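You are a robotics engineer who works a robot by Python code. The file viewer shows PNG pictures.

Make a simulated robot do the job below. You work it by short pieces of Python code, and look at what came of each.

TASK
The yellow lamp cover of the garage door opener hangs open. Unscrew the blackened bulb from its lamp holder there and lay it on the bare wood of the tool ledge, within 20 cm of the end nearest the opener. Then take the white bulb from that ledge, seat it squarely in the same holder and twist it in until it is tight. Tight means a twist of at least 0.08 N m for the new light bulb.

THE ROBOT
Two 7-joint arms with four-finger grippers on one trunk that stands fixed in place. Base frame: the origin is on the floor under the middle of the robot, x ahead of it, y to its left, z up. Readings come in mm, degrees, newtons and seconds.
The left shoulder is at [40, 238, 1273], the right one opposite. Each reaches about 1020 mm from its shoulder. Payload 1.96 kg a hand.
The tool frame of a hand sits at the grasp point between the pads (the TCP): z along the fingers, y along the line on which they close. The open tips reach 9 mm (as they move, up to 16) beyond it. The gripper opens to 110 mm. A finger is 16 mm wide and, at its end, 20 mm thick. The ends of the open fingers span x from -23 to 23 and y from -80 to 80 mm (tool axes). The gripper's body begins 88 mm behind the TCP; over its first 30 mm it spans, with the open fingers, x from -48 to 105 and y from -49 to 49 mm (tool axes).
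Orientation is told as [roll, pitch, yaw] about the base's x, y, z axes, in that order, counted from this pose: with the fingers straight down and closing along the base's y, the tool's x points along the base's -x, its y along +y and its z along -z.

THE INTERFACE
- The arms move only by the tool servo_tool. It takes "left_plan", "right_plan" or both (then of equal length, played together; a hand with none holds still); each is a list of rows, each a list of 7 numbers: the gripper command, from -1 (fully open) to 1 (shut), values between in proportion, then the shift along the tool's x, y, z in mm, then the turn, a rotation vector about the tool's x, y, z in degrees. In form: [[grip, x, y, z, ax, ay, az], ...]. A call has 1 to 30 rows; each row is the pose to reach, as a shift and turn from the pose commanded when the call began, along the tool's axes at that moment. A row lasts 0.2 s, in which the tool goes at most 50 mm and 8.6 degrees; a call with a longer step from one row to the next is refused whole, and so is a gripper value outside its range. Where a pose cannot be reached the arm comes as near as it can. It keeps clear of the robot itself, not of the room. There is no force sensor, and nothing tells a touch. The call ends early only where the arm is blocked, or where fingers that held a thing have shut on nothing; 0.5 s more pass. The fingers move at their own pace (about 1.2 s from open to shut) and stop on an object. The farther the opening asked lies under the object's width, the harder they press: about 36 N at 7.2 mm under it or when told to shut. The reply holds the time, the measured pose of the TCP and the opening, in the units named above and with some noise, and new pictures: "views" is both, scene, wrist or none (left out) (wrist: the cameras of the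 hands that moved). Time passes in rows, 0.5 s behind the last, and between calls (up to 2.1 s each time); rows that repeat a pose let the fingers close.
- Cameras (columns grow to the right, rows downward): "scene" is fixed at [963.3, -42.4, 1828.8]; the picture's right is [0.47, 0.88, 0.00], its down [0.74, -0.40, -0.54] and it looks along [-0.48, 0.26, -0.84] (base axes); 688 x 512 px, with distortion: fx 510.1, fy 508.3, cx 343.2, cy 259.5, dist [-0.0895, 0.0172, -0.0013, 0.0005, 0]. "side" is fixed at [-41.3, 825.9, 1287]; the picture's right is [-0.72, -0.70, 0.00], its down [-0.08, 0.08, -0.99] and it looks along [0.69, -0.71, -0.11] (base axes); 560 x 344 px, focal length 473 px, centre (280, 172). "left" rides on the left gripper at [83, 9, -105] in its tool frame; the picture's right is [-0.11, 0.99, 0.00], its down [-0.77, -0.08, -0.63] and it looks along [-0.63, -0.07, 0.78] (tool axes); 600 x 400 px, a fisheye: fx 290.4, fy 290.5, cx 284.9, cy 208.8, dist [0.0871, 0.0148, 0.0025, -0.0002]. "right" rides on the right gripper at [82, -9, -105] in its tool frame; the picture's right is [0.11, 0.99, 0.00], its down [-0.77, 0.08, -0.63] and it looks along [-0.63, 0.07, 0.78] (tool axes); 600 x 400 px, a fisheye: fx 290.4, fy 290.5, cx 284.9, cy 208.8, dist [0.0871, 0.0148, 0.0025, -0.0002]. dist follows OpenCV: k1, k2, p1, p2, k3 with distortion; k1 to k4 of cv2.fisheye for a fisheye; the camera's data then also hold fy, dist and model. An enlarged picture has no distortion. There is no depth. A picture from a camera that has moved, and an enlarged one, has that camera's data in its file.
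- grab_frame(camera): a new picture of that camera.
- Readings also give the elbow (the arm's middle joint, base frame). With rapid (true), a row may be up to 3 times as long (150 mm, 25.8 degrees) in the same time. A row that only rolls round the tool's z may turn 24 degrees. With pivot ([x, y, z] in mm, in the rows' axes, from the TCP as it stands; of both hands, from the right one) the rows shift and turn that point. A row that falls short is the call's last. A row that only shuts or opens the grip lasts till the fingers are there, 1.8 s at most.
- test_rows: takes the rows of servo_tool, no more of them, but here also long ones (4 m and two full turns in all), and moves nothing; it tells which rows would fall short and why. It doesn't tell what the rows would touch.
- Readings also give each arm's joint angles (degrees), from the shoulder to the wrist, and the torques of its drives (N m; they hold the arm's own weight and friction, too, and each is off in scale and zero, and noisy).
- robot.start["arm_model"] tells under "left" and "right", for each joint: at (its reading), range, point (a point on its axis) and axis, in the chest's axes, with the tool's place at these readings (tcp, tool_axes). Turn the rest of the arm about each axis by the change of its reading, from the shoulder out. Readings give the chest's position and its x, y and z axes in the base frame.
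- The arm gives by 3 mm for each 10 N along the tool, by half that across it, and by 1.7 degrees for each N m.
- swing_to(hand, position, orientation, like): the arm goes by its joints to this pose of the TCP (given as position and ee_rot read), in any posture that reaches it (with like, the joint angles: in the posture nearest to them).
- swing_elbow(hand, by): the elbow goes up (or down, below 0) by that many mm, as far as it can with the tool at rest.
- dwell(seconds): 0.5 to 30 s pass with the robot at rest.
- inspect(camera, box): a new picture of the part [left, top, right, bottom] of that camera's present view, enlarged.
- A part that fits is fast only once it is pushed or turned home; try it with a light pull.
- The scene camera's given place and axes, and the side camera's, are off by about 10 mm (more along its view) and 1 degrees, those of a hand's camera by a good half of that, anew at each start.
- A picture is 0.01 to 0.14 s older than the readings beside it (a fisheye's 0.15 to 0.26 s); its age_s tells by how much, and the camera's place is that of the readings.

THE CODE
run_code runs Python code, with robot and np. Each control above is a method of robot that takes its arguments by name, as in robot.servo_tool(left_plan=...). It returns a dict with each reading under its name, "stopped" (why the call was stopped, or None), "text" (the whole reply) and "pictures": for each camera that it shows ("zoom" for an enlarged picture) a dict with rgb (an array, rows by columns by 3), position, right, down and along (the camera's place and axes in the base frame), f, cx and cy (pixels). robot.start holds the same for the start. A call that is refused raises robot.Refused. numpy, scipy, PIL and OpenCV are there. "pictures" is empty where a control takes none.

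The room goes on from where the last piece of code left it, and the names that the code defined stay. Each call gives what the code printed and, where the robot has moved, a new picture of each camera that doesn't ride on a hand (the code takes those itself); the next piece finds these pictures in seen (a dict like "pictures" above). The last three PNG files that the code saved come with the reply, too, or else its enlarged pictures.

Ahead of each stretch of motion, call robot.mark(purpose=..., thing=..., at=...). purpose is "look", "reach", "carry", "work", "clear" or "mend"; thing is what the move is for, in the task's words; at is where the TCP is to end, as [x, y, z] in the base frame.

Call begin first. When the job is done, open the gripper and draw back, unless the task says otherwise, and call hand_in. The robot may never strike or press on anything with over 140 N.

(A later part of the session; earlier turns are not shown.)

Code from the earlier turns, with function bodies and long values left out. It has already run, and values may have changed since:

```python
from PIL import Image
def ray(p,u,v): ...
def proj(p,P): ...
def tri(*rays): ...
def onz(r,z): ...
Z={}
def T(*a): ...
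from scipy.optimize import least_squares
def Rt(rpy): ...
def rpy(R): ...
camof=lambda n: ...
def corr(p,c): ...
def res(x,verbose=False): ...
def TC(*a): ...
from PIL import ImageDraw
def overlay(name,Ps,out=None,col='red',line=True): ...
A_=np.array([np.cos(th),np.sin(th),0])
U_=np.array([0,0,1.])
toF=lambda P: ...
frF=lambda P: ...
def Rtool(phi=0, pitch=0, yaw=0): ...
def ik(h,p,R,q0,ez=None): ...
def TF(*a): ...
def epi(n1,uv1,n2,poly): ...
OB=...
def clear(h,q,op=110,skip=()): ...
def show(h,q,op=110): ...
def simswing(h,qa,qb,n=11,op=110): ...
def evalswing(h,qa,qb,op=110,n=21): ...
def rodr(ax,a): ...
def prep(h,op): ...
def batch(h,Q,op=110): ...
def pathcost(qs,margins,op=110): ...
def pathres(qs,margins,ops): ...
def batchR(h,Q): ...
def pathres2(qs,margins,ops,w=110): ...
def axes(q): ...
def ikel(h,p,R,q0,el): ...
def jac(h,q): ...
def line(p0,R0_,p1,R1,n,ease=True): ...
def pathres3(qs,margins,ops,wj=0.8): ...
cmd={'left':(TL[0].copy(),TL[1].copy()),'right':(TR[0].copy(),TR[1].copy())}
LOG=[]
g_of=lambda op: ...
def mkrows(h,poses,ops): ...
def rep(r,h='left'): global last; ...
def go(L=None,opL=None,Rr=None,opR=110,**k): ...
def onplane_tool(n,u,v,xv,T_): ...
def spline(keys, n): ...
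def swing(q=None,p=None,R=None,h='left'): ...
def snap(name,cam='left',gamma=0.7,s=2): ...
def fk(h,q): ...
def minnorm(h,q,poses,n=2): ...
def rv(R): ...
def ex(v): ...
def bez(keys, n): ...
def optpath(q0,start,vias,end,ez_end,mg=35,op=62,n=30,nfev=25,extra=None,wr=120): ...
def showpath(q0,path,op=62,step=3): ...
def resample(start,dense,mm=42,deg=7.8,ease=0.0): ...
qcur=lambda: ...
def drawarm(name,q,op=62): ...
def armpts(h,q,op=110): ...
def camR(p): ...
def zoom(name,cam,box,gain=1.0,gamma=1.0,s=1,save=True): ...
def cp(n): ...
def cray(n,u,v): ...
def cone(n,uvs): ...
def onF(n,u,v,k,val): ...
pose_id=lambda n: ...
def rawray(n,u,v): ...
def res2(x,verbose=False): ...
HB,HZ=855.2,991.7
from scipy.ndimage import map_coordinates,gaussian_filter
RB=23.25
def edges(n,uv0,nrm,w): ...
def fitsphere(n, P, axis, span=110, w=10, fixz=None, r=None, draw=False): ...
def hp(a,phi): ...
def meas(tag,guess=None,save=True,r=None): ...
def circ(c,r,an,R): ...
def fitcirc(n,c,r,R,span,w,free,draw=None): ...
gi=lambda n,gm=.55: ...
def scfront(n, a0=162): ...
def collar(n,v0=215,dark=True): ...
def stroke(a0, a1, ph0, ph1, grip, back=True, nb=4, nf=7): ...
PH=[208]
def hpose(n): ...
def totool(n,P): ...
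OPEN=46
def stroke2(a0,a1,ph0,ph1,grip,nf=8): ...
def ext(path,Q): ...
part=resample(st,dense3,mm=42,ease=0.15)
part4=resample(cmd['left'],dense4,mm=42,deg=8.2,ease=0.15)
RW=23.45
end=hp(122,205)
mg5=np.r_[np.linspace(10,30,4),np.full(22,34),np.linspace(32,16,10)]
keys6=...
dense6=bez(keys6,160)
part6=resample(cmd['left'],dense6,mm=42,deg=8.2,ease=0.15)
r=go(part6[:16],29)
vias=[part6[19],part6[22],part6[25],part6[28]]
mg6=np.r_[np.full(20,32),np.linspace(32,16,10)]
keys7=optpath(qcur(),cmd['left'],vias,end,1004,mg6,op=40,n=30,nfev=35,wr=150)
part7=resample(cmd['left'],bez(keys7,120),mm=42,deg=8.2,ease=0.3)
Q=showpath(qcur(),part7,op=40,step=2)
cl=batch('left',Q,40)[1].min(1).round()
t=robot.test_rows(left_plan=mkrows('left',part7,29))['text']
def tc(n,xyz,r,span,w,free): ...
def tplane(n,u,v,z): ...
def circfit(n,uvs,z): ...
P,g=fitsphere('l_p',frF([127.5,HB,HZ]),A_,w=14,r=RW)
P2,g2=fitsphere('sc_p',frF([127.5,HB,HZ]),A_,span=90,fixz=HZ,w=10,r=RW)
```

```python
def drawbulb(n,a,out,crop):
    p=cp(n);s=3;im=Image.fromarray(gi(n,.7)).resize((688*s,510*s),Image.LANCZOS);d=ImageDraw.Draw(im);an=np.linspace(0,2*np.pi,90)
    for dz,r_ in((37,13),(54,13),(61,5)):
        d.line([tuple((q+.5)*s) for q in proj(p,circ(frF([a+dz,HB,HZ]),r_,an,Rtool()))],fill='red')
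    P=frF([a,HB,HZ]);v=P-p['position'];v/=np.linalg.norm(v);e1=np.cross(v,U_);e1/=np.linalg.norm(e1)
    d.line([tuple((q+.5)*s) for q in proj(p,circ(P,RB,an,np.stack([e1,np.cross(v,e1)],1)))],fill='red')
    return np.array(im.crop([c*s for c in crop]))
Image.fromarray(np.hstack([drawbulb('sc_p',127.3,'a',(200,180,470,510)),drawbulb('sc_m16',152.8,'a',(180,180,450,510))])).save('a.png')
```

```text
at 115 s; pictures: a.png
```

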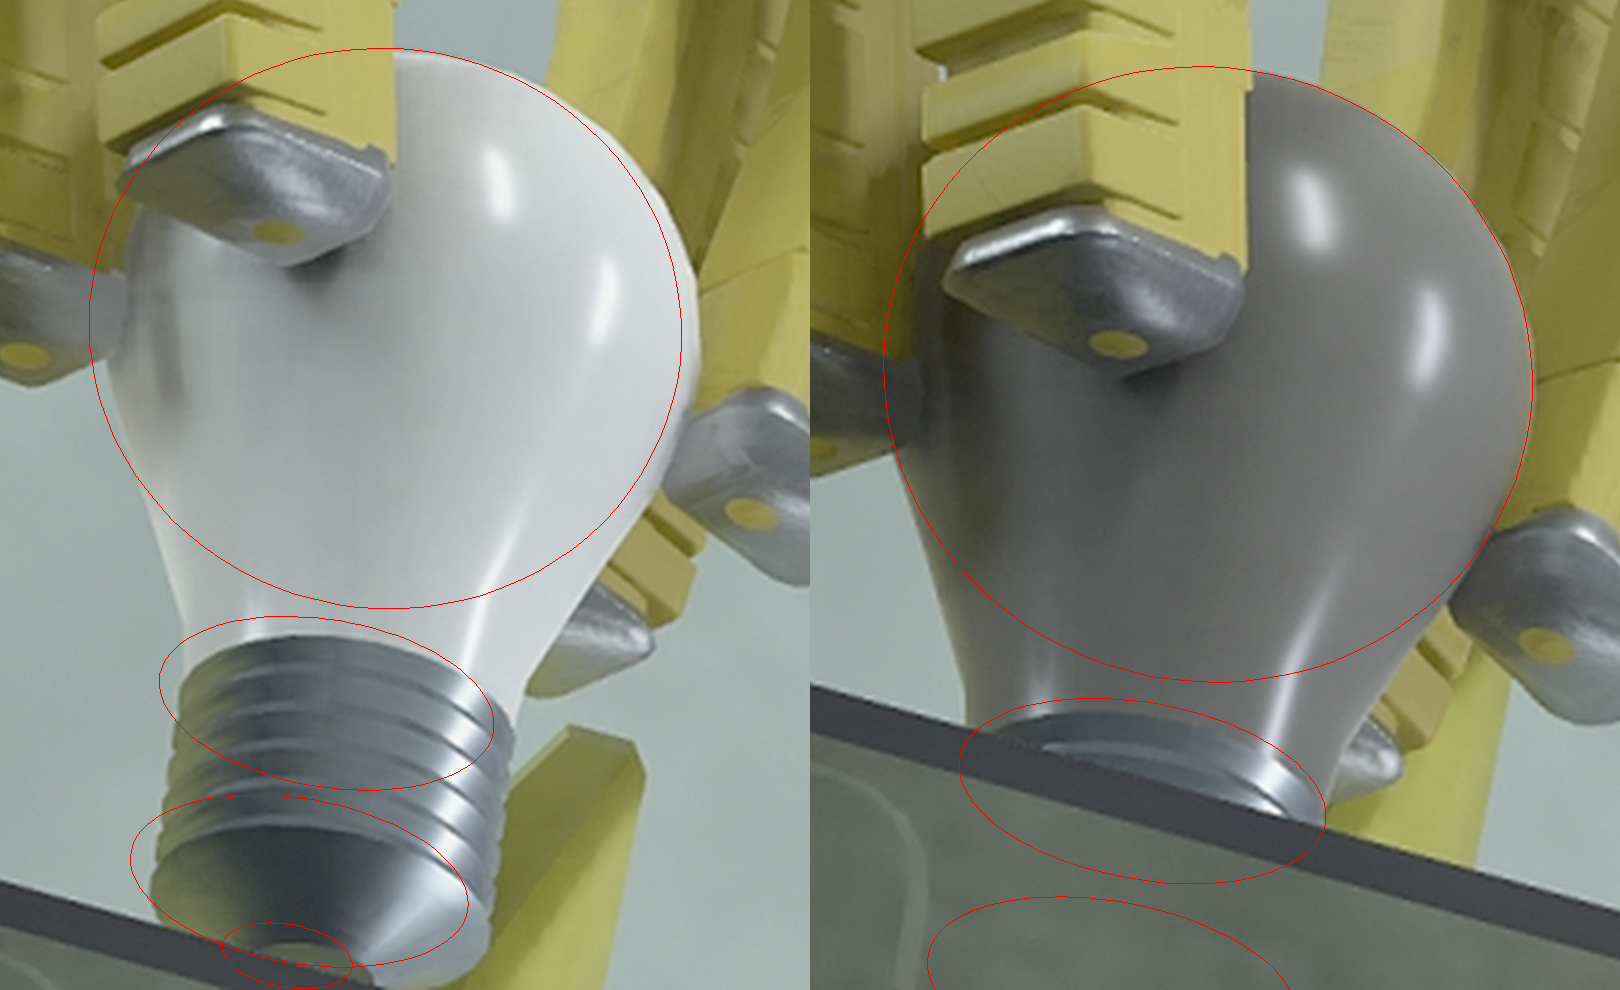

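```python
path=[(frF([a,HB-0.6,HZ-0.7]),Rtool(ph)) for a,ph in((127,207),(134,209.5),(140,211.5),(143,212))]
go(path,29);PH[0]=212
meas('w0',148.5,r=RW);print(scfront('sc_mw0',148.5))
print('ring',tc('l_nw0',[0,0.5,215-143],19.4,95,8,[0,1,3]))
Image.fromarray(np.hstack([drawbulb('sc_mw0',148.5,'a',(180,180,450,470)),drawbulb('sc_m16',152.8,'a',(180,180,450,470))])).save('a.png')
```

```text
left t 116.5 stop None tcp [144.5 854.2 991.8] err [ 1.5 -0.4  0.8] rot [0.2  0.11 0.07] op 35.7
   q [ 29.6  43.2  -6.7  58.8 -70.9  73.  103.6] el [-226.  539. 1005.] tq [21.43, 21.46, 7.23, 7.36, 1.41, 0.1, 0.05]
   bulb in tool [-0.3   0.44  5.93] 0.9 world(hand) [150.9 855.8 991. ] world(scene) [149.   854.65 991.7 ] 0.74
(149.12, 0.17)
ring (array([ 0.24,  0.62, 72.  ]), np.float64(19.49), 0.85)
at 117 s; pictures: scene, side, m.png, a.png
```

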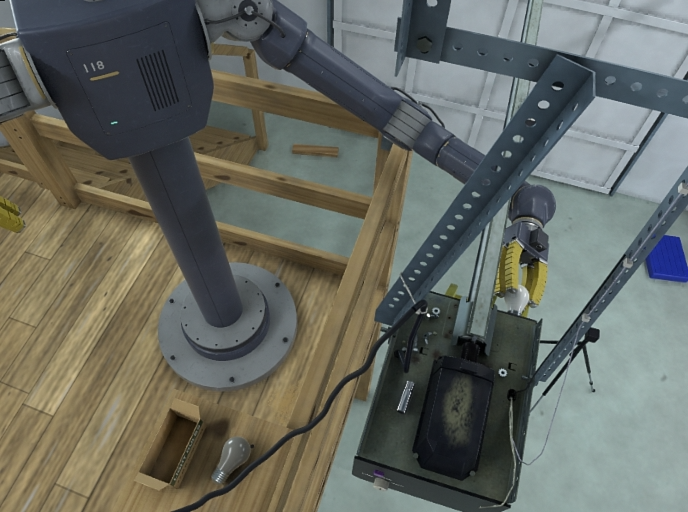

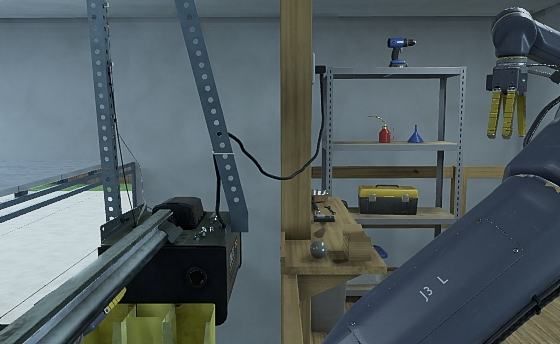

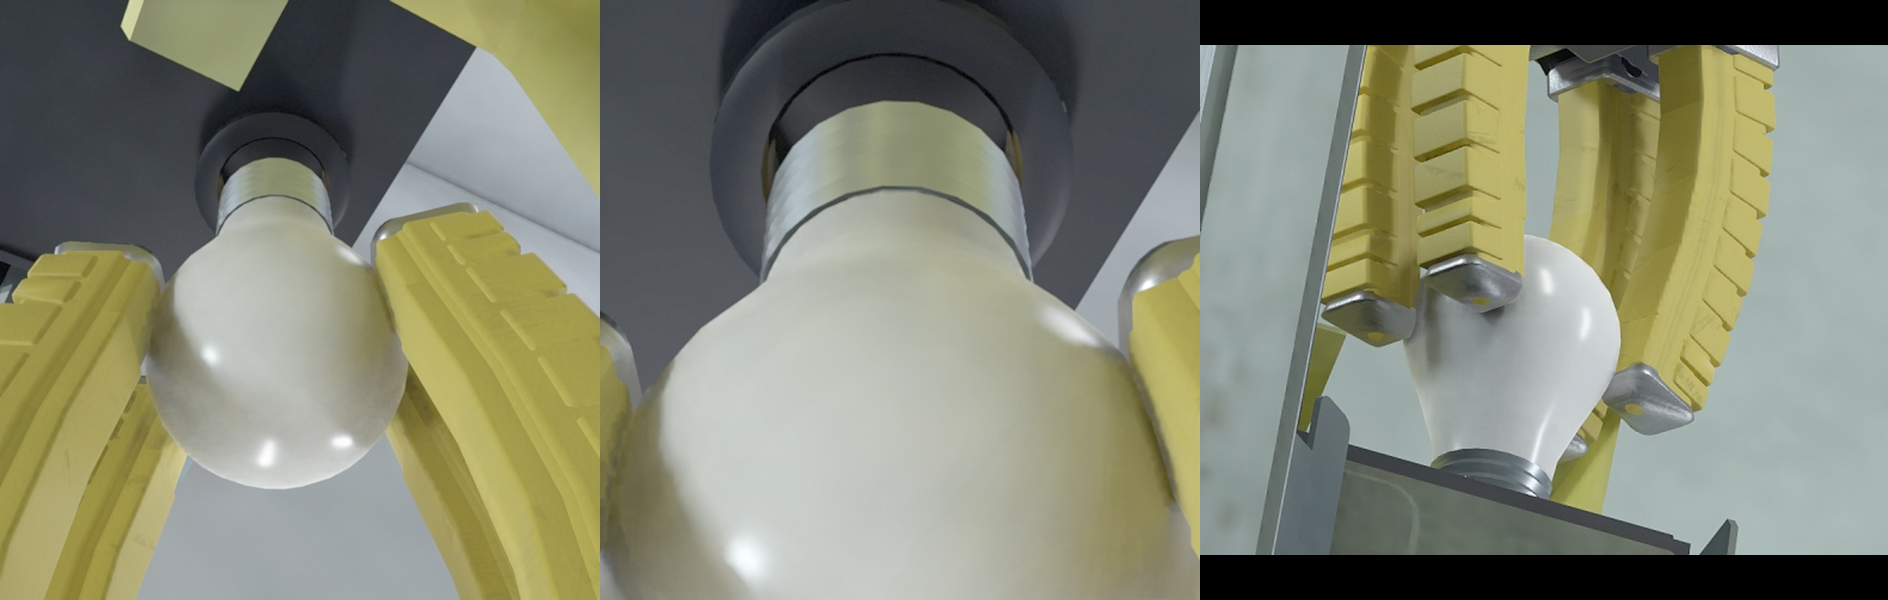

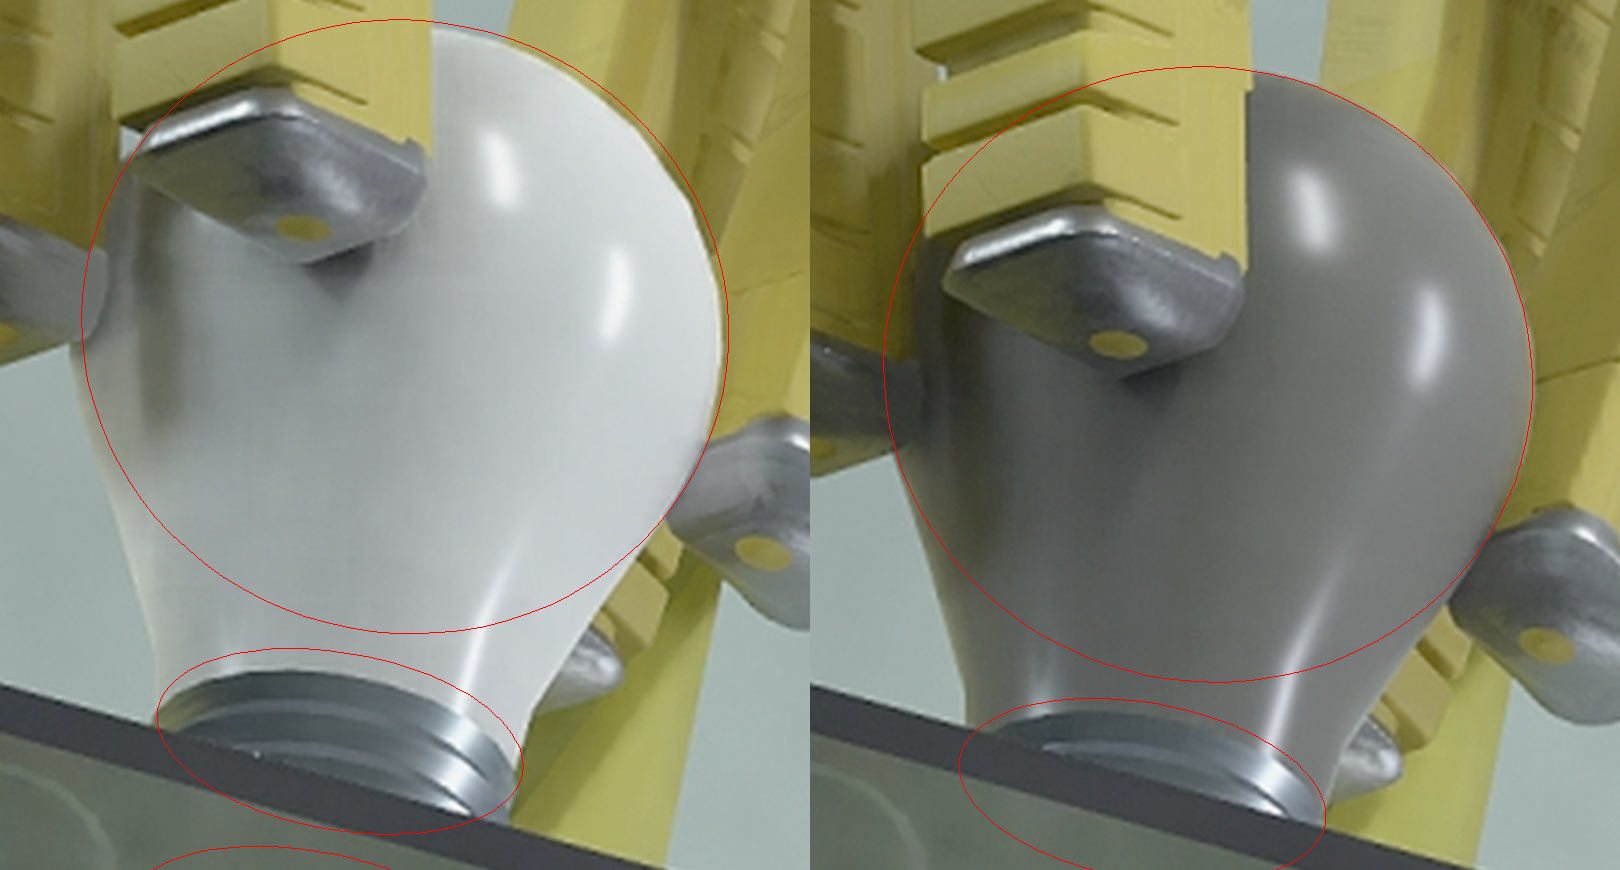

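```python
robot.mark(purpose='work',thing='white bulb',at=frF([148.4,HB,HZ]).tolist())
HB0,HZ0=HB,HZ
hq=lambda a,ph:(frF([a,HB-0.2,HZ-0.4]),Rtool(ph))
go([hq(145,212),hq(146.6,212),hq(147.8,212)],29)
meas('w1',152,r=RW,save=False);print(scfront('sc_mw1',152))
go([hq(147.8+0.7*k/8,212-63*k/8) for k in range(1,9)],29);PH[0]=149
meas('w2',153,r=RW);print(scfront('sc_mw2',153))
Image.fromarray(np.hstack([drawbulb('sc_mw1',152.3,'a',(180,180,450,470)),drawbulb('sc_mw2',152.9,'a',(180,180,450,470))])).save('a.png')
```

```text
left t 117.4 stop None tcp [148.8 854.4 992.6] err [ 1.  -0.6  1.3] rot [ 0.2  0.  -0. ] op 35.7
   q [ 30.1  43.   -7.   58.3 -71.   73.2 103.4] el [-224.  542. 1006.] tq [22.22, 21.01, 6.77, 7.6, 1.27, -0.4, -0.01]
   bulb in tool [-0.35  0.43  5.96] 0.92 world(hand) [152.9 855.7 991.9] world(scene) [152.18 855.35 991.7 ] 0.77
(152.2, 0.06)
left t 119.4 stop None tcp [149.4 854.2 992.5] err [ 0.9 -0.8  1.2] rot [ 0.2 -0.  -0.2] op 35.7
   q [ 30.1  41.6  -4.2  58.1 -74.6  75.   40.7] el [-214.  538. 1004.] tq [20.56, 19.67, 6.63, 6.38, 0.82, -0.12, -0.01]
   bulb in tool [0.35 0.48 5.28] 0.79 world(hand) [154.  856.  992.5] world(scene) [152.75 855.07 991.7 ] 0.82
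(152.87, 0.07)
at 119 s; pictures: scene, side, m.png, a.png
```

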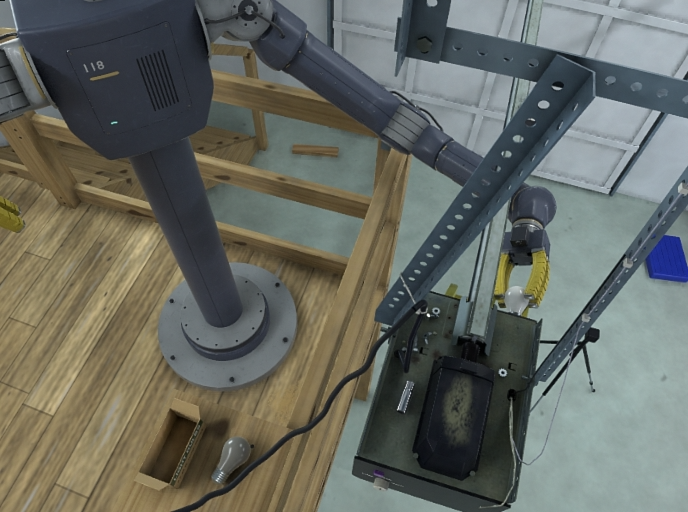

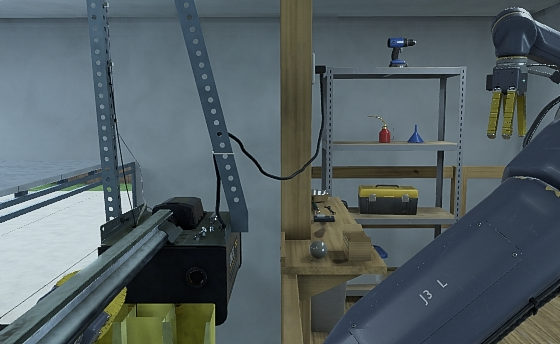

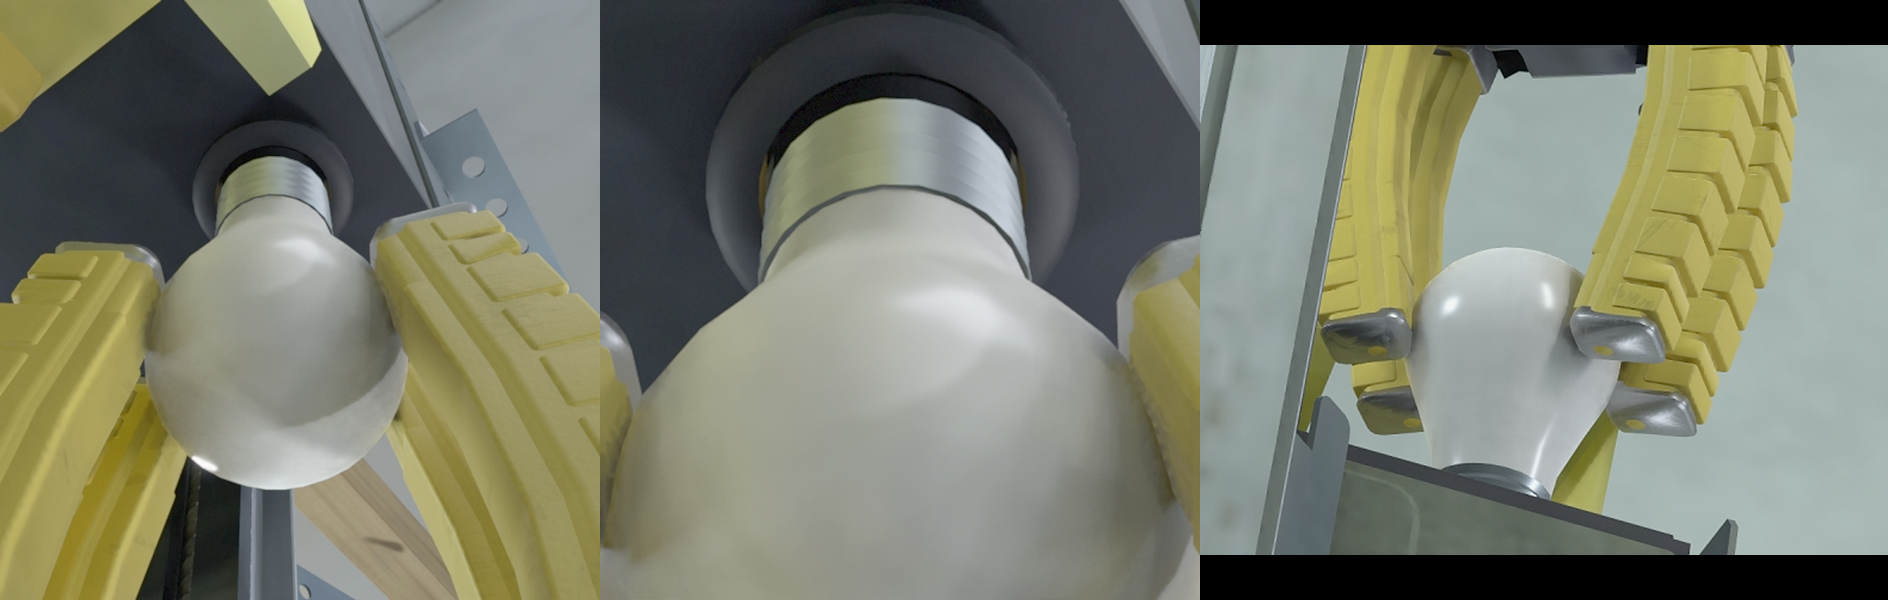

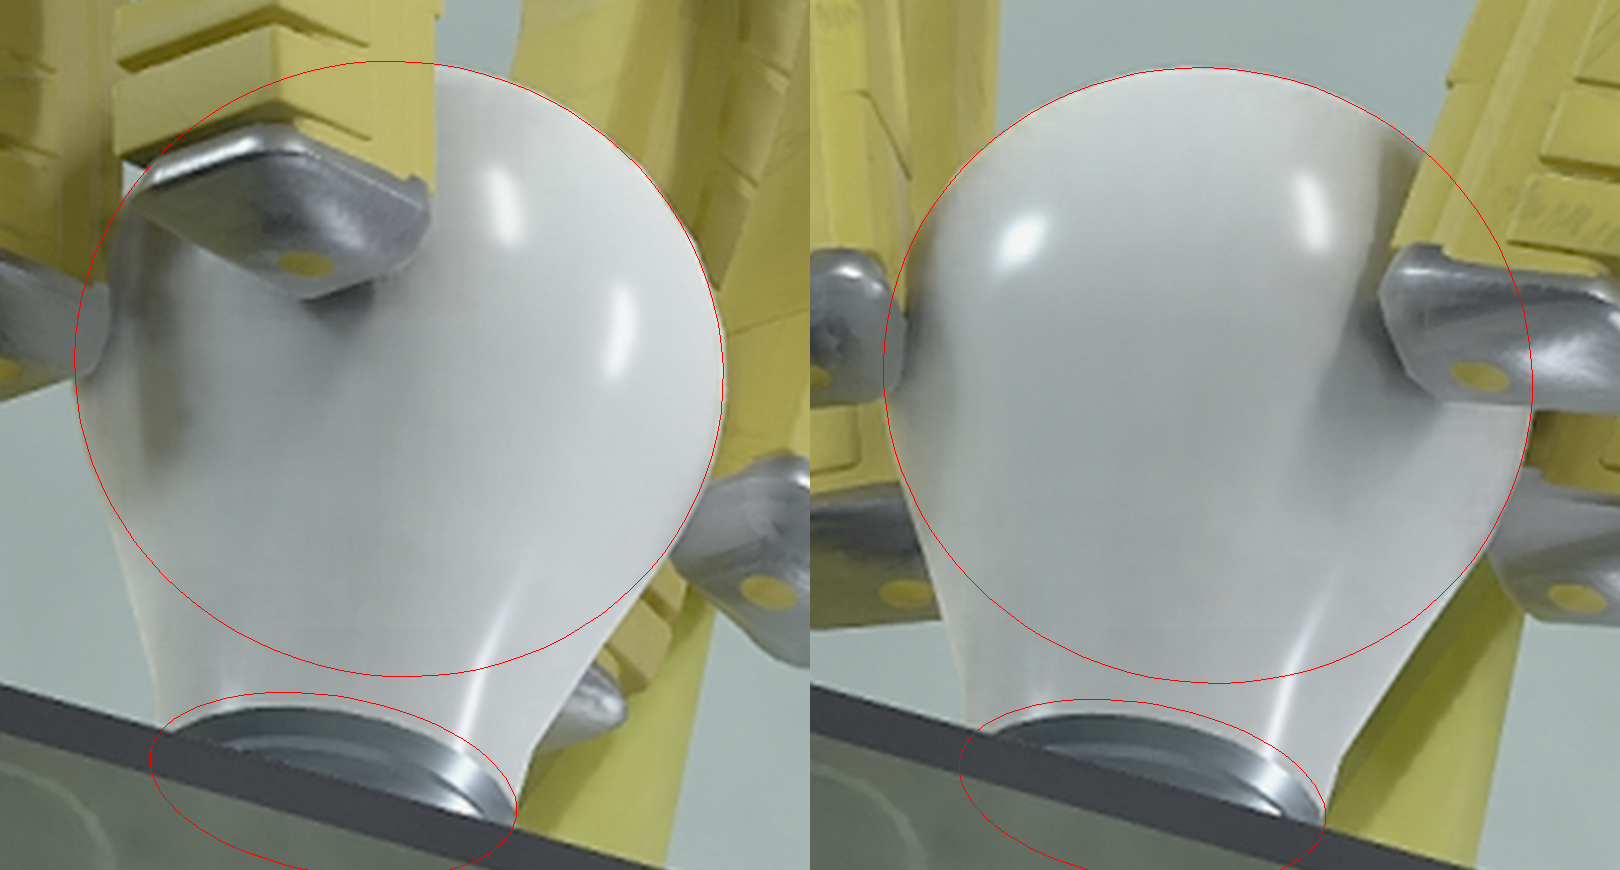

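```python
go([hq(146.5,149),hq(144.4,149)],29)
meas('w3',152.5,r=RW,save=False);print(scfront('sc_mw3',152))
```

```text
left t 119.9 stop None tcp [149.2 854.2 992.5] err [ 4.8 -0.8  1.2] rot [ 0.2  -0.05 -0.01] op 35.3
   q [ 29.8  41.7  -4.   58.4 -74.6  74.8  41. ] el [-213.  539. 1001.] tq [18.35, 23.78, 7.37, 7.61, 1.51, 1.38, -0.09]
   bulb in tool [0.56 0.5  5.13] 0.89 world(hand) [153.6 856.1 992.4] world(scene) [153.09 855.23 991.7 ] 0.74
(152.81, 0.06)
at 120 s; pictures: scene, side, 310_zoom.png, 312_zoom.png, 313_zoom.png
```

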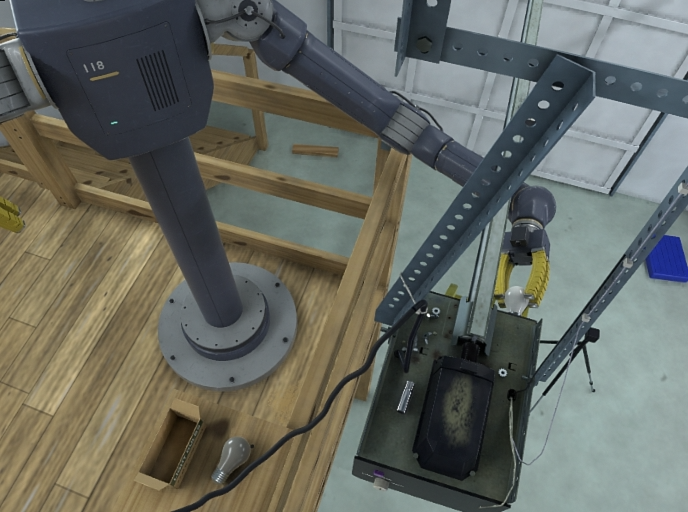

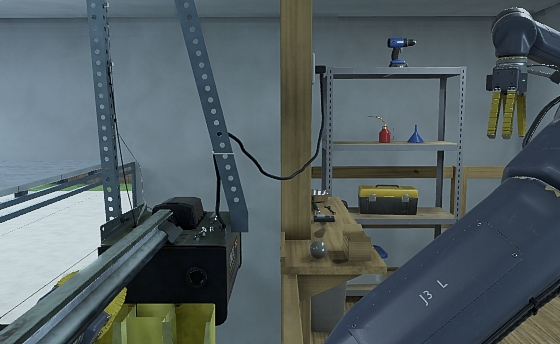

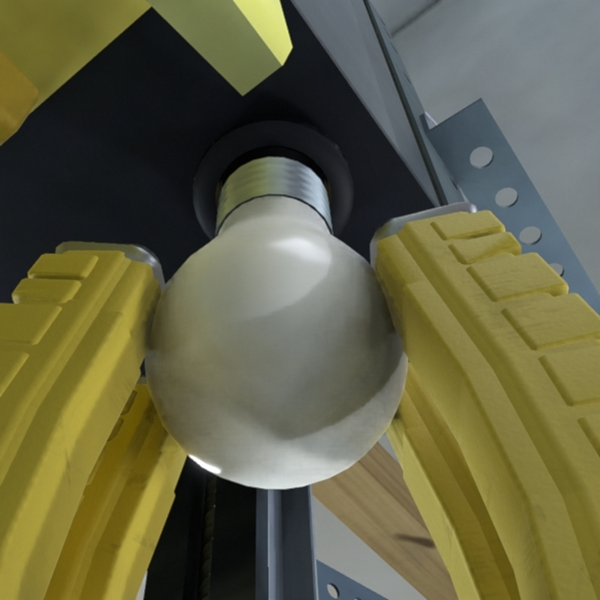

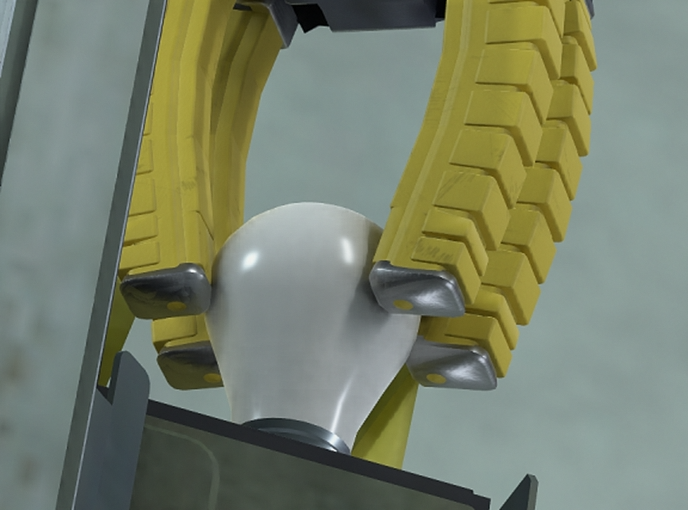

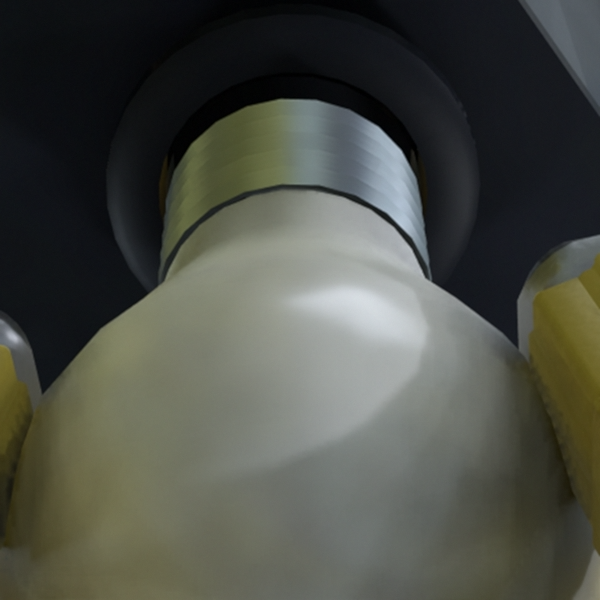

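```python
def scf(a):
    zoom('sc_t','scene',[480,262,560,322],save=False);return scfront('sc_t',a)
def regrip(a0,grip,ph0=212):
    ph=PH[0];pa=toF(cmd['left'][0])[0]
    return [cmd['left']]+[hq(a0,ph+(ph0-ph)*s) for s in(0.2,0.55,0.87,1,1)],[OPEN]*5+[grip]
apos=152.83
# first stroke: ease the pull, let go, move deeper while rolling back
path=[hq(147,149)]*2+[hq(147+6.4*k/8,149+63*k/8) for k in range(1,9)]+[hq(153.4,212)];ops=[29]+[OPEN]*9+[28]
path+=[hq(153.4,212-63*s) for s in(0.12,0.36,0.64,0.88,1)];ops+=[28]*5
r=go(path,ops);an,sd=scf(apos+.6);print('a',an,sd,'advance',round(an-apos,2));adv=an-apos;apos=an
def instroke(a0,ph1=149,grip=28):
    p0=cmd['left'][0];ph=PH[0]
    path=[cmd['left']]+[(p0,Rtool(ph+(212-ph)*s)) for s in(0.2,0.55,0.88)]+[hq(a0,212)]*2;ops=[OPEN]*5+[grip]
    path+=[hq(a0,212+(ph1-212)*s) for s in(0.12,0.36,0.64,0.88,1)];ops+=[grip]*5
    r=go(path,ops);PH[0]=ph1;return r
n=0
while abs(adv-0.63)<0.16 and not r['stopped'] and n<6 and 995<r['left_elbow'][2]<1022:
    r=instroke(apos+0.6);an,sd=scf(apos+.6);print('a',an,sd,'advance',round(an-apos,2));adv=an-apos;apos=an;n+=1
meas('w4',apos,r=RW)
```

```text
left t 124.7 stop None tcp [155.2 853.9 991.6] err [ 1.8 -1.1  0.3] rot [0.1  0.1  0.03] op 33.7
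   q [ 30.3  40.8  -3.4  58.3 -76.2  74.8  41.5] el [-209.  539.  997.] tq [20.57, 21.31, 6.74, 7.61, 1.32, 0.34, 0.05]
a 153.5 0.07 advance 0.67
left t 128.7 stop None tcp [155.5 854.  991.6] err [ 1.4 -1.   0.3] rot [ 0.3  -0.21  0.14] op 33.5
   q [ 30.4  40.9  -3.8  58.  -75.5  74.7  40.9] el [-211.  539. 1002.] tq [20.56, 19.46, 5.95, 6.23, 0.7, -0.15, -0.05]
a 154.17 0.07 advance 0.67
left t 132.7 stop None tcp [155.7 854.7 991.7] err [ 1.  -0.3  0.4] rot [-0.1   0.05  0.11] op 32.6
   q [ 30.5  40.5  -3.1  58.1 -76.8  75.   41.9] el [-205.  537.  999.] tq [21.03, 20.63, 6.2, 7.06, 1.2, 0.05, -0.15]
a 154.77 0.07 advance 0.6
left t 136.7 stop None tcp [156.4 854.7 991.8] err [ 1.1 -0.3  0.5] rot [ 0.3  -0.16 -0.04] op 32.3
   q [ 30.8  40.7  -3.9  57.7 -75.9  75.   40.9] el [-208.  538.  998.] tq [21.12, 20.63, 6.81, 6.76, 0.78, -0.81, -0.06]
a 155.44 0.07 advance 0.67
left t 140.6 stop None tcp [157.3 855.2 993. ] err [1.2 0.2 1.7] rot [ 0.3  -0.16 -0.04] op 32.6
   q [ 30.7  40.7  -4.   57.8 -75.5  74.7  41. ] el [-208.  540. 1000.] tq [20.61, 19.08, 6.28, 6.35, 0.73, -0.07, -0.06]
a 156.04 0.07 advance 0.6
left t 144.5 stop None tcp [157.8 855.4 992.6] err [1.1 0.4 1.3] rot [ 0.4 -0.  -0.2] op 33.4
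   q [ 30.8  40.3  -3.2  57.8 -76.9  75.3  41.1] el [-207.  540.  997.] tq [20.98, 19.58, 5.84, 6.46, 0.77, -0.14, -0.08]
a 156.64 0.07 advance 0.6
left t 148.1 stop None tcp [157.6 855.7 992.2] err [0.4 0.7 0.9] rot [ 0.1   0.21 -0.14] op 33.4
   q [ 30.9  40.8  -4.3  57.9 -75.9  74.6  41.5] el [-207.  540. 1001.] tq [21.08, 19.85, 6.84, 7.57, 1.21, 0.34, 0.04]
a 157.24 0.07 advance 0.6
   bulb in tool [ 0.18  0.53 -0.53] 0.92 world(hand) [157.5 855.2 992.5] world(scene) [157.46 855.15 991.7 ] 0.77
at 148 s; pictures: scene, side, m.png
```

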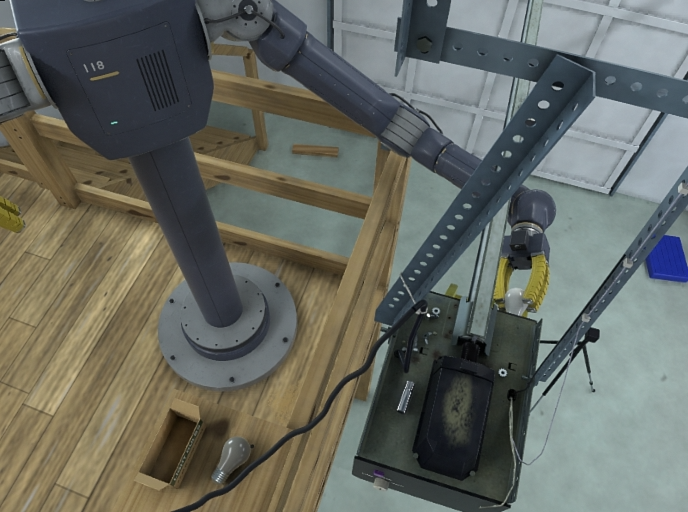

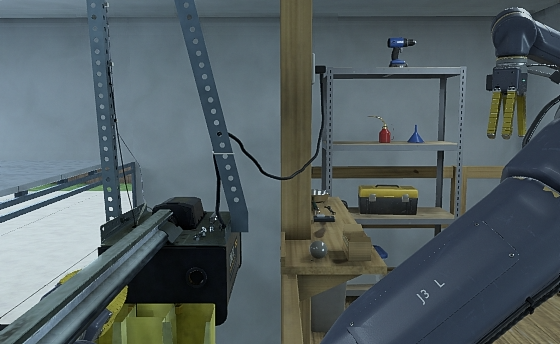

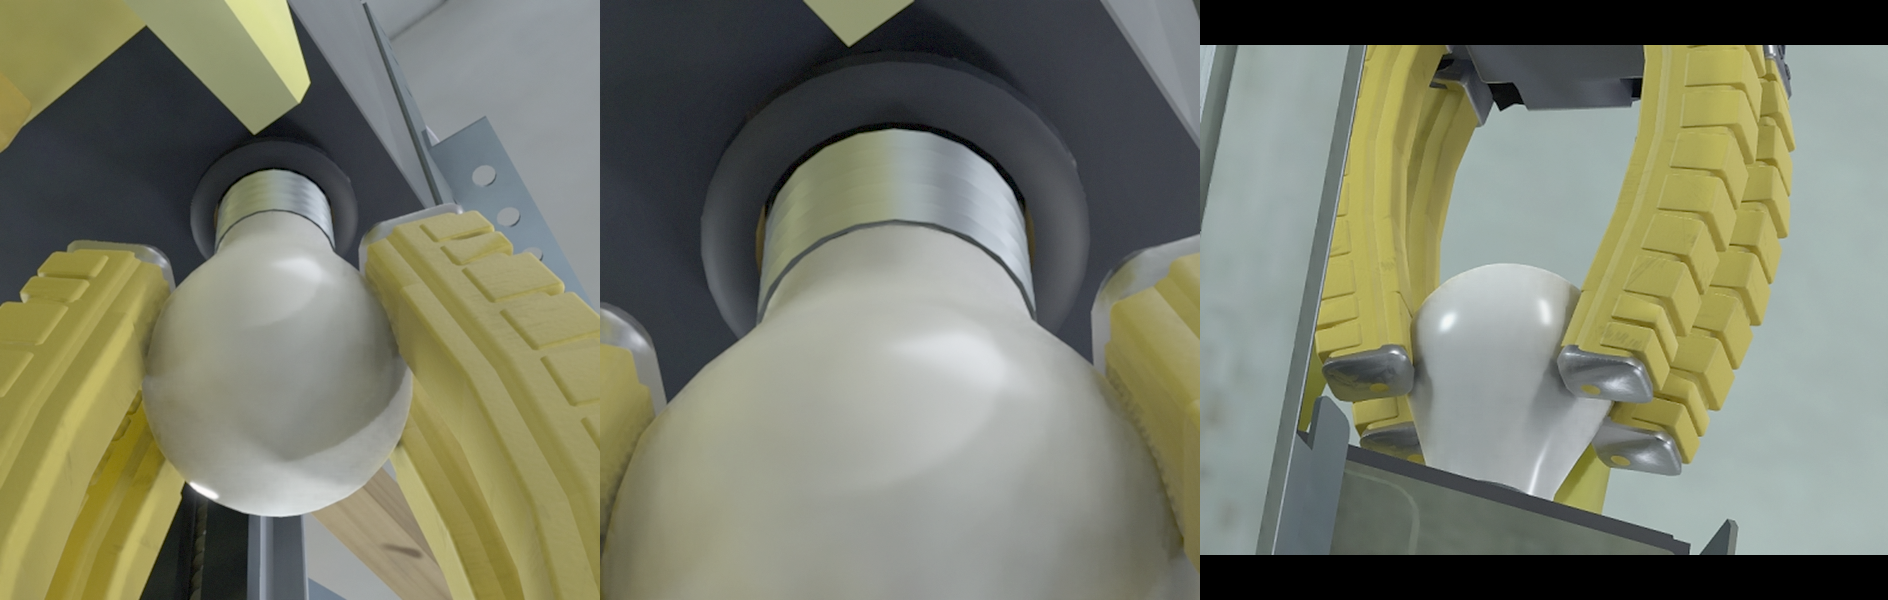

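```python
print(clear('left',qcur(),55))
n=0
while abs(adv-0.63)<0.13 and not r['stopped'] and apos<160.55 and 992<r['left_elbow'][2]<1022 and abs(r['left_joint torques'][6]+0.04)<0.17:
    r=instroke(apos+0.5);an,sd=scf(apos+.6);print('a',an,sd,'advance',round(an-apos,2));adv=an-apos;apos=an;n+=1
meas('w5',apos,r=RW)
tq=np.array([r_['left_joint torques'][6] for r_ in LOG]);print(tq.mean(),tq.std(),tq[-14:].mean())
```

```text
[(1, 'fing', 'cover'), (15, 'fore2', 'rail'), (22, 'j6', 'rail')]
left t 152.6 stop None tcp [158.  855.6 992.4] err [0.3 0.6 1.1] rot [ 0.4  -0.05 -0.11] op 33.4
   q [ 30.9  40.3  -3.5  57.7 -76.7  75.1  41.1] el [-205.  540.  998.] tq [21.18, 19.09, 5.88, 6.46, 0.78, -0.09, 0.0]
a 157.91 0.07 advance 0.67
left t 156.4 stop None tcp [159.7 855.5 992.5] err [1.3 0.5 1.2] rot [-0.   -0.05  0.09] op 33.5
   q [ 30.8  40.6  -4.1  58.  -75.9  74.4  41.7] el [-208.  538.  996.] tq [20.14, 18.94, 6.16, 6.61, 0.8, -0.06, -0.09]
a 158.51 0.07 advance 0.6
left t 160.6 stop None tcp [160.4 854.2 992.5] err [ 1.4 -0.8  1.2] rot [-0.1  -0.05  0.09] op 33.2
   q [ 30.8  40.3  -3.7  58.  -76.3  74.4  41.9] el [-205.  539.  998.] tq [19.21, 19.24, 6.2, 7.05, 0.68, -0.3, -0.11]
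a 159.11 0.07 advance 0.6
left t 164.5 stop None tcp [160.7 854.2 992.5] err [ 1.1 -0.8  1.2] rot [0.2 0.  0.1] op 33.4
   q [ 30.8  40.4  -4.   58.1 -76.   74.2  41.7] el [-204.  540.  997.] tq [22.9, 19.63, 6.0, 7.13, 1.3, 0.12, 0.02]
a 159.71 0.07 advance 0.6
left t 168.3 stop None tcp [161.  854.7 991.9] err [ 0.8 -0.3  0.6] rot [-0.2  -0.1  -0.03] op 34.0
   q [ 31.   40.   -3.2  57.8 -77.2  75.   41.9] el [-205.  537.  997.] tq [20.84, 20.62, 5.75, 6.59, 0.95, -0.37, -0.02]
a 160.38 0.07 advance 0.67
left t 172.4 stop None tcp [161.6 854.9 991.6] err [ 0.7 -0.1  0.3] rot [ 0.2  -0.1  -0.23] op 33.6
   q [ 31.2  40.3  -4.2  57.5 -76.   74.8  41.1] el [-204.  540. 1002.] tq [21.32, 19.74, 6.41, 6.71, 0.97, -0.08, -0.08]
a 160.98 0.07 advance 0.6
   bulb in tool [-0.01  0.42  0.15] 0.85 world(hand) [161.4 854.7 992.3] world(scene) [161.2  855.19 991.7 ] 0.77
-0.03113207547169812 0.049207315660990306 -0.048571428571428564
at 172 s; pictures: scene, side, m.png
```

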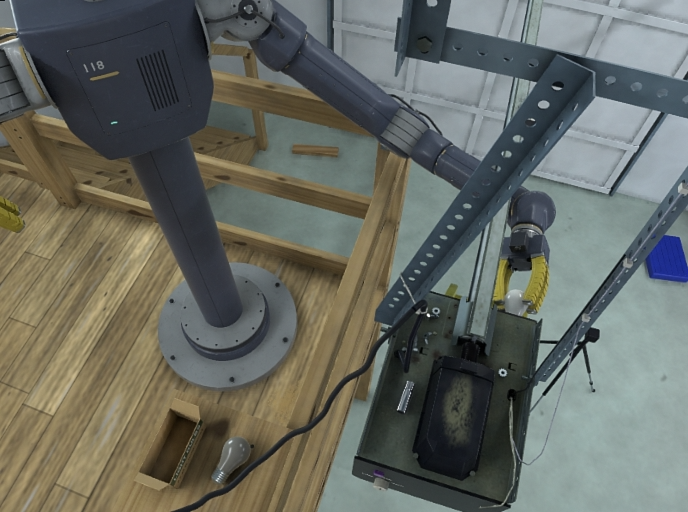

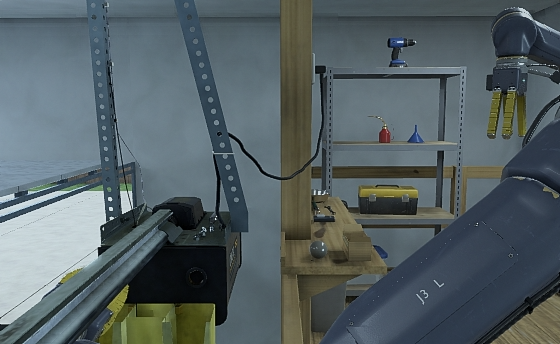

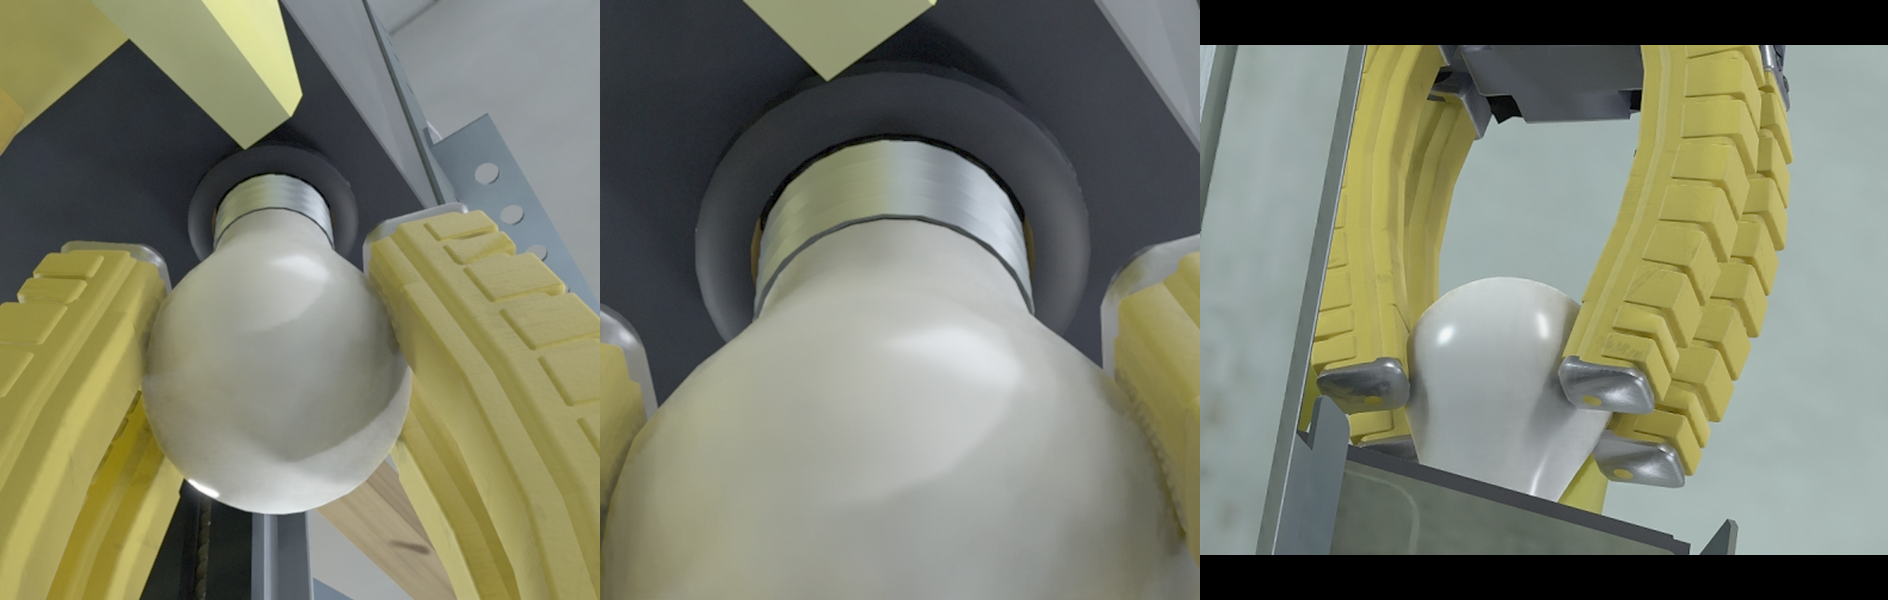

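```python
def facet(n):
    p,R=hpose(n);cam=cp(n);an=np.radians(np.linspace(-55,55,160));c=p+R@np.array([0.7,0.7,37.2])
    uv=proj(cam,circ(c,12.8,an,R));nr=uv-proj(cam,c)[0];nr/=np.linalg.norm(nr,axis=1)[:,None]
    im=gaussian_filter(Z[n]['rgb'].astype(float).mean(2),0.9);s=np.arange(-9,9,.1);d=[]
    for a,dn in zip(uv,nr):
        pp=a+s[:,None]*dn;pr=map_coordinates(im,[pp[:,1],pp[:,0]],order=3,prefilter=False);d.append(s[np.gradient(pr).argmin()])
    d=np.array(d);M=np.c_[np.vander(an,5),np.cos(24*an),np.sin(24*an)];w=np.linalg.lstsq(M,d,rcond=None)[0]
    return round(float(np.degrees(np.arctan2(w[-1],w[-2]))/24),1),round(float(np.hypot(*w[-2:])),2)
print('old bulb',[facet(n) for n in('l_n0','l_n1','l_n2','l_n3','l_n4','l_n5')],'white',[facet(n) for n in('l_nw4','l_nw5')])
def fac():
    zoom('l_t','left',[240,120,335,215],save=False);return facet('l_t')
a0=161.4;p0=cmd['left'][0]
path=[cmd['left']]+[(p0,Rtool(149+63*s)) for s in(0.2,0.55,0.88)]+[hq(a0,212)]*2+[hq(a0,207),hq(a0,201),hq(a0,197)]
r=go(path,[OPEN]*5+[28]*4);PH[0]=197;f0=fac();print('facet',f0,scf(161.2))
while PH[0]>152 and r['left_joint torques'][6]>-0.2:
    PH[0]-=6;r=go([hq(a0,PH[0]+3),hq(a0,PH[0])],28);f=fac();print(PH[0],'facet',f,scf(161.3))
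    if abs((f[0]-f0[0]+7.5)%15-7.5)>2 or r['stopped']:break
meas('w6',161.4,r=RW)
```

```text
old bulb [(5.3, 0.07), (-5.3, 0.07), (-6.1, 0.06), (-5.0, 0.07), (2.0, 0.05), (7.0, 0.24)] white [(-1.5, 0.08), (-5.4, 0.06)]
left t 175.7 stop None tcp [161.9 855.  990.6] err [ 0.5  0.  -0.7] rot [-0.4   0.09  0.09] op 33.6
   q [ 31.   41.4  -6.4  58.2 -73.2  72.6  90. ] el [-208.  541. 1006.] tq [21.29, 20.17, 6.31, 7.37, 1.13, -0.1, -0.11]
facet (-7.1, 0.06) (161.13, 0.06)
left t 176.5 stop None tcp [162.  855.1 990.6] err [ 0.6  0.1 -0.7] rot [-0.3   0.06  0.29] op 33.6
   q [ 31.   41.3  -6.1  58.1 -73.5  72.8  83.9] el [-206.  541. 1004.] tq [22.42, 19.8, 7.24, 7.29, 1.22, 0.04, -0.21]
191 facet (7.3, 0.06) (161.17, 0.01)
   bulb in tool [-0.24  0.46  0.33] 0.87 world(hand) [161.7 856.  994. ] world(scene) [161.63 855.02 991.7 ] 0.77
at 176 s; pictures: scene, side, m.png
```

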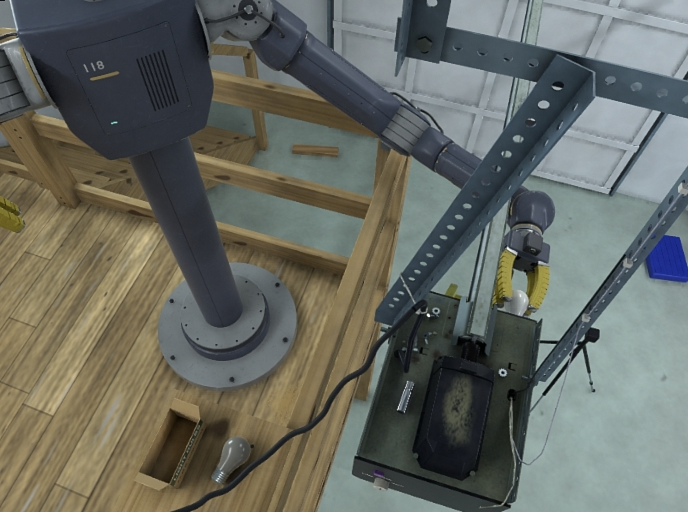

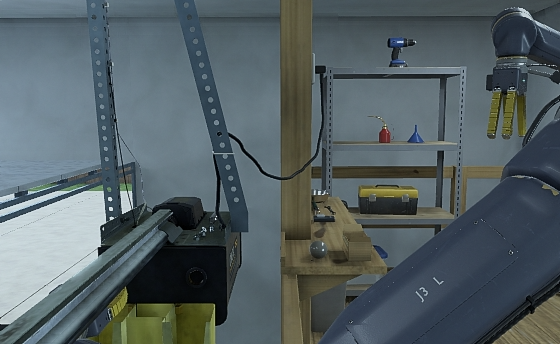

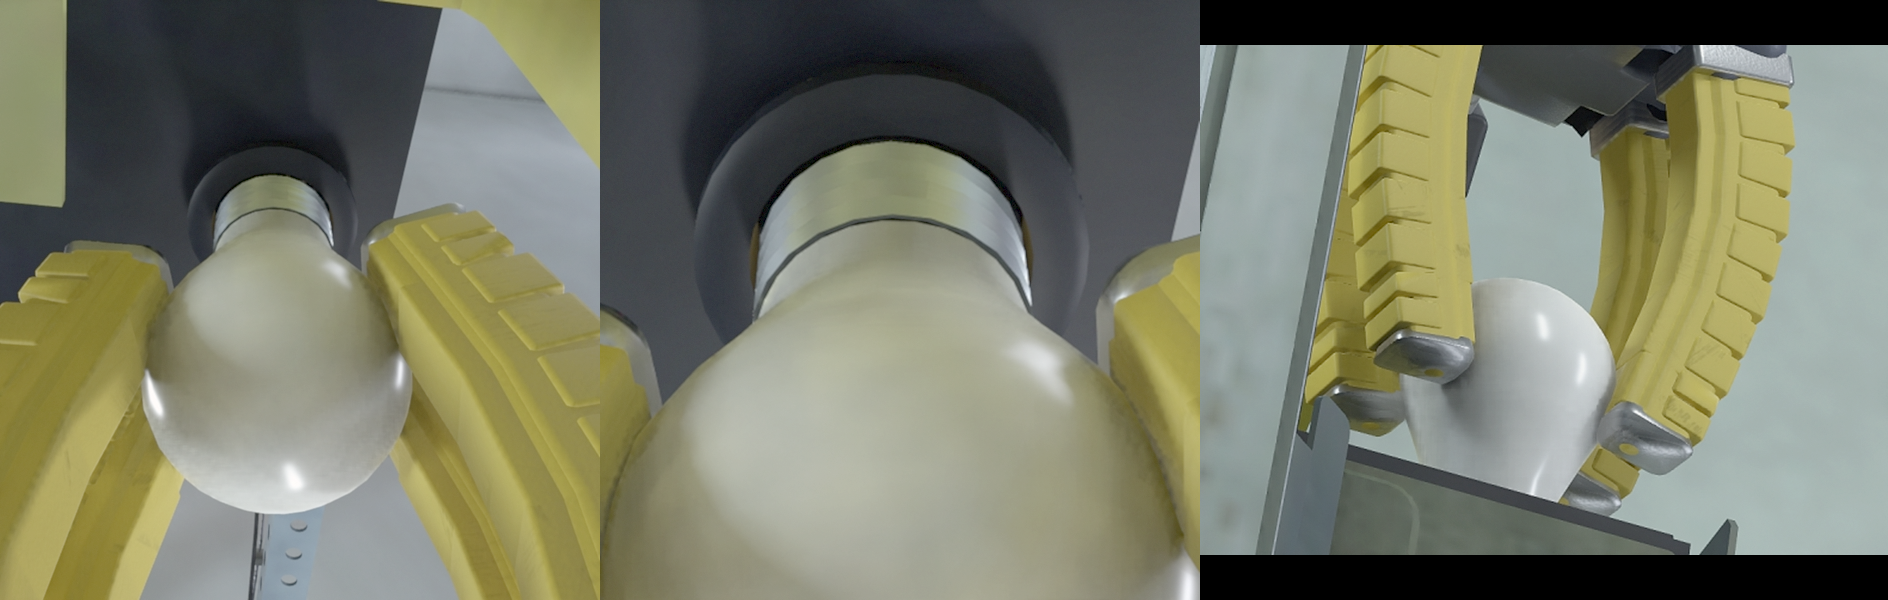

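```python
PH[0]-=4;r=go([hq(a0,PH[0]+2),hq(a0,PH[0])],28);print(PH[0],'facet',fac(),scf(161.3))
r=robot.dwell(seconds=0.5);rep(r);print(fac())
```

```text
left t 177.1 stop None tcp [162.  855.1 990.6] err [ 0.6  0.1 -0.7] rot [-0.3  -0.09  0.31] op 34.3
   q [ 30.9  41.2  -5.9  58.1 -73.6  72.9  79.8] el [-209.  542. 1004.] tq [22.3, 20.01, 7.23, 7.01, 1.44, -0.09, -0.18]
187 facet (6.4, 0.05) (161.23, 0.07)
left t 177.6 stop None tcp [162.  855.1 990.6] err [ 0.6  0.1 -0.7] rot [-0.3  -0.1   0.21] op 33.5
   q [ 30.9  41.2  -5.9  58.1 -73.6  72.9  79.8] el [-209.  542. 1004.] tq [22.27, 20.23, 6.66, 7.63, 1.34, -0.05, -0.17]
(7.3, 0.07)
at 178 s; pictures: scene, side, 369_zoom.png, 371_zoom.png, 373_zoom.png
```

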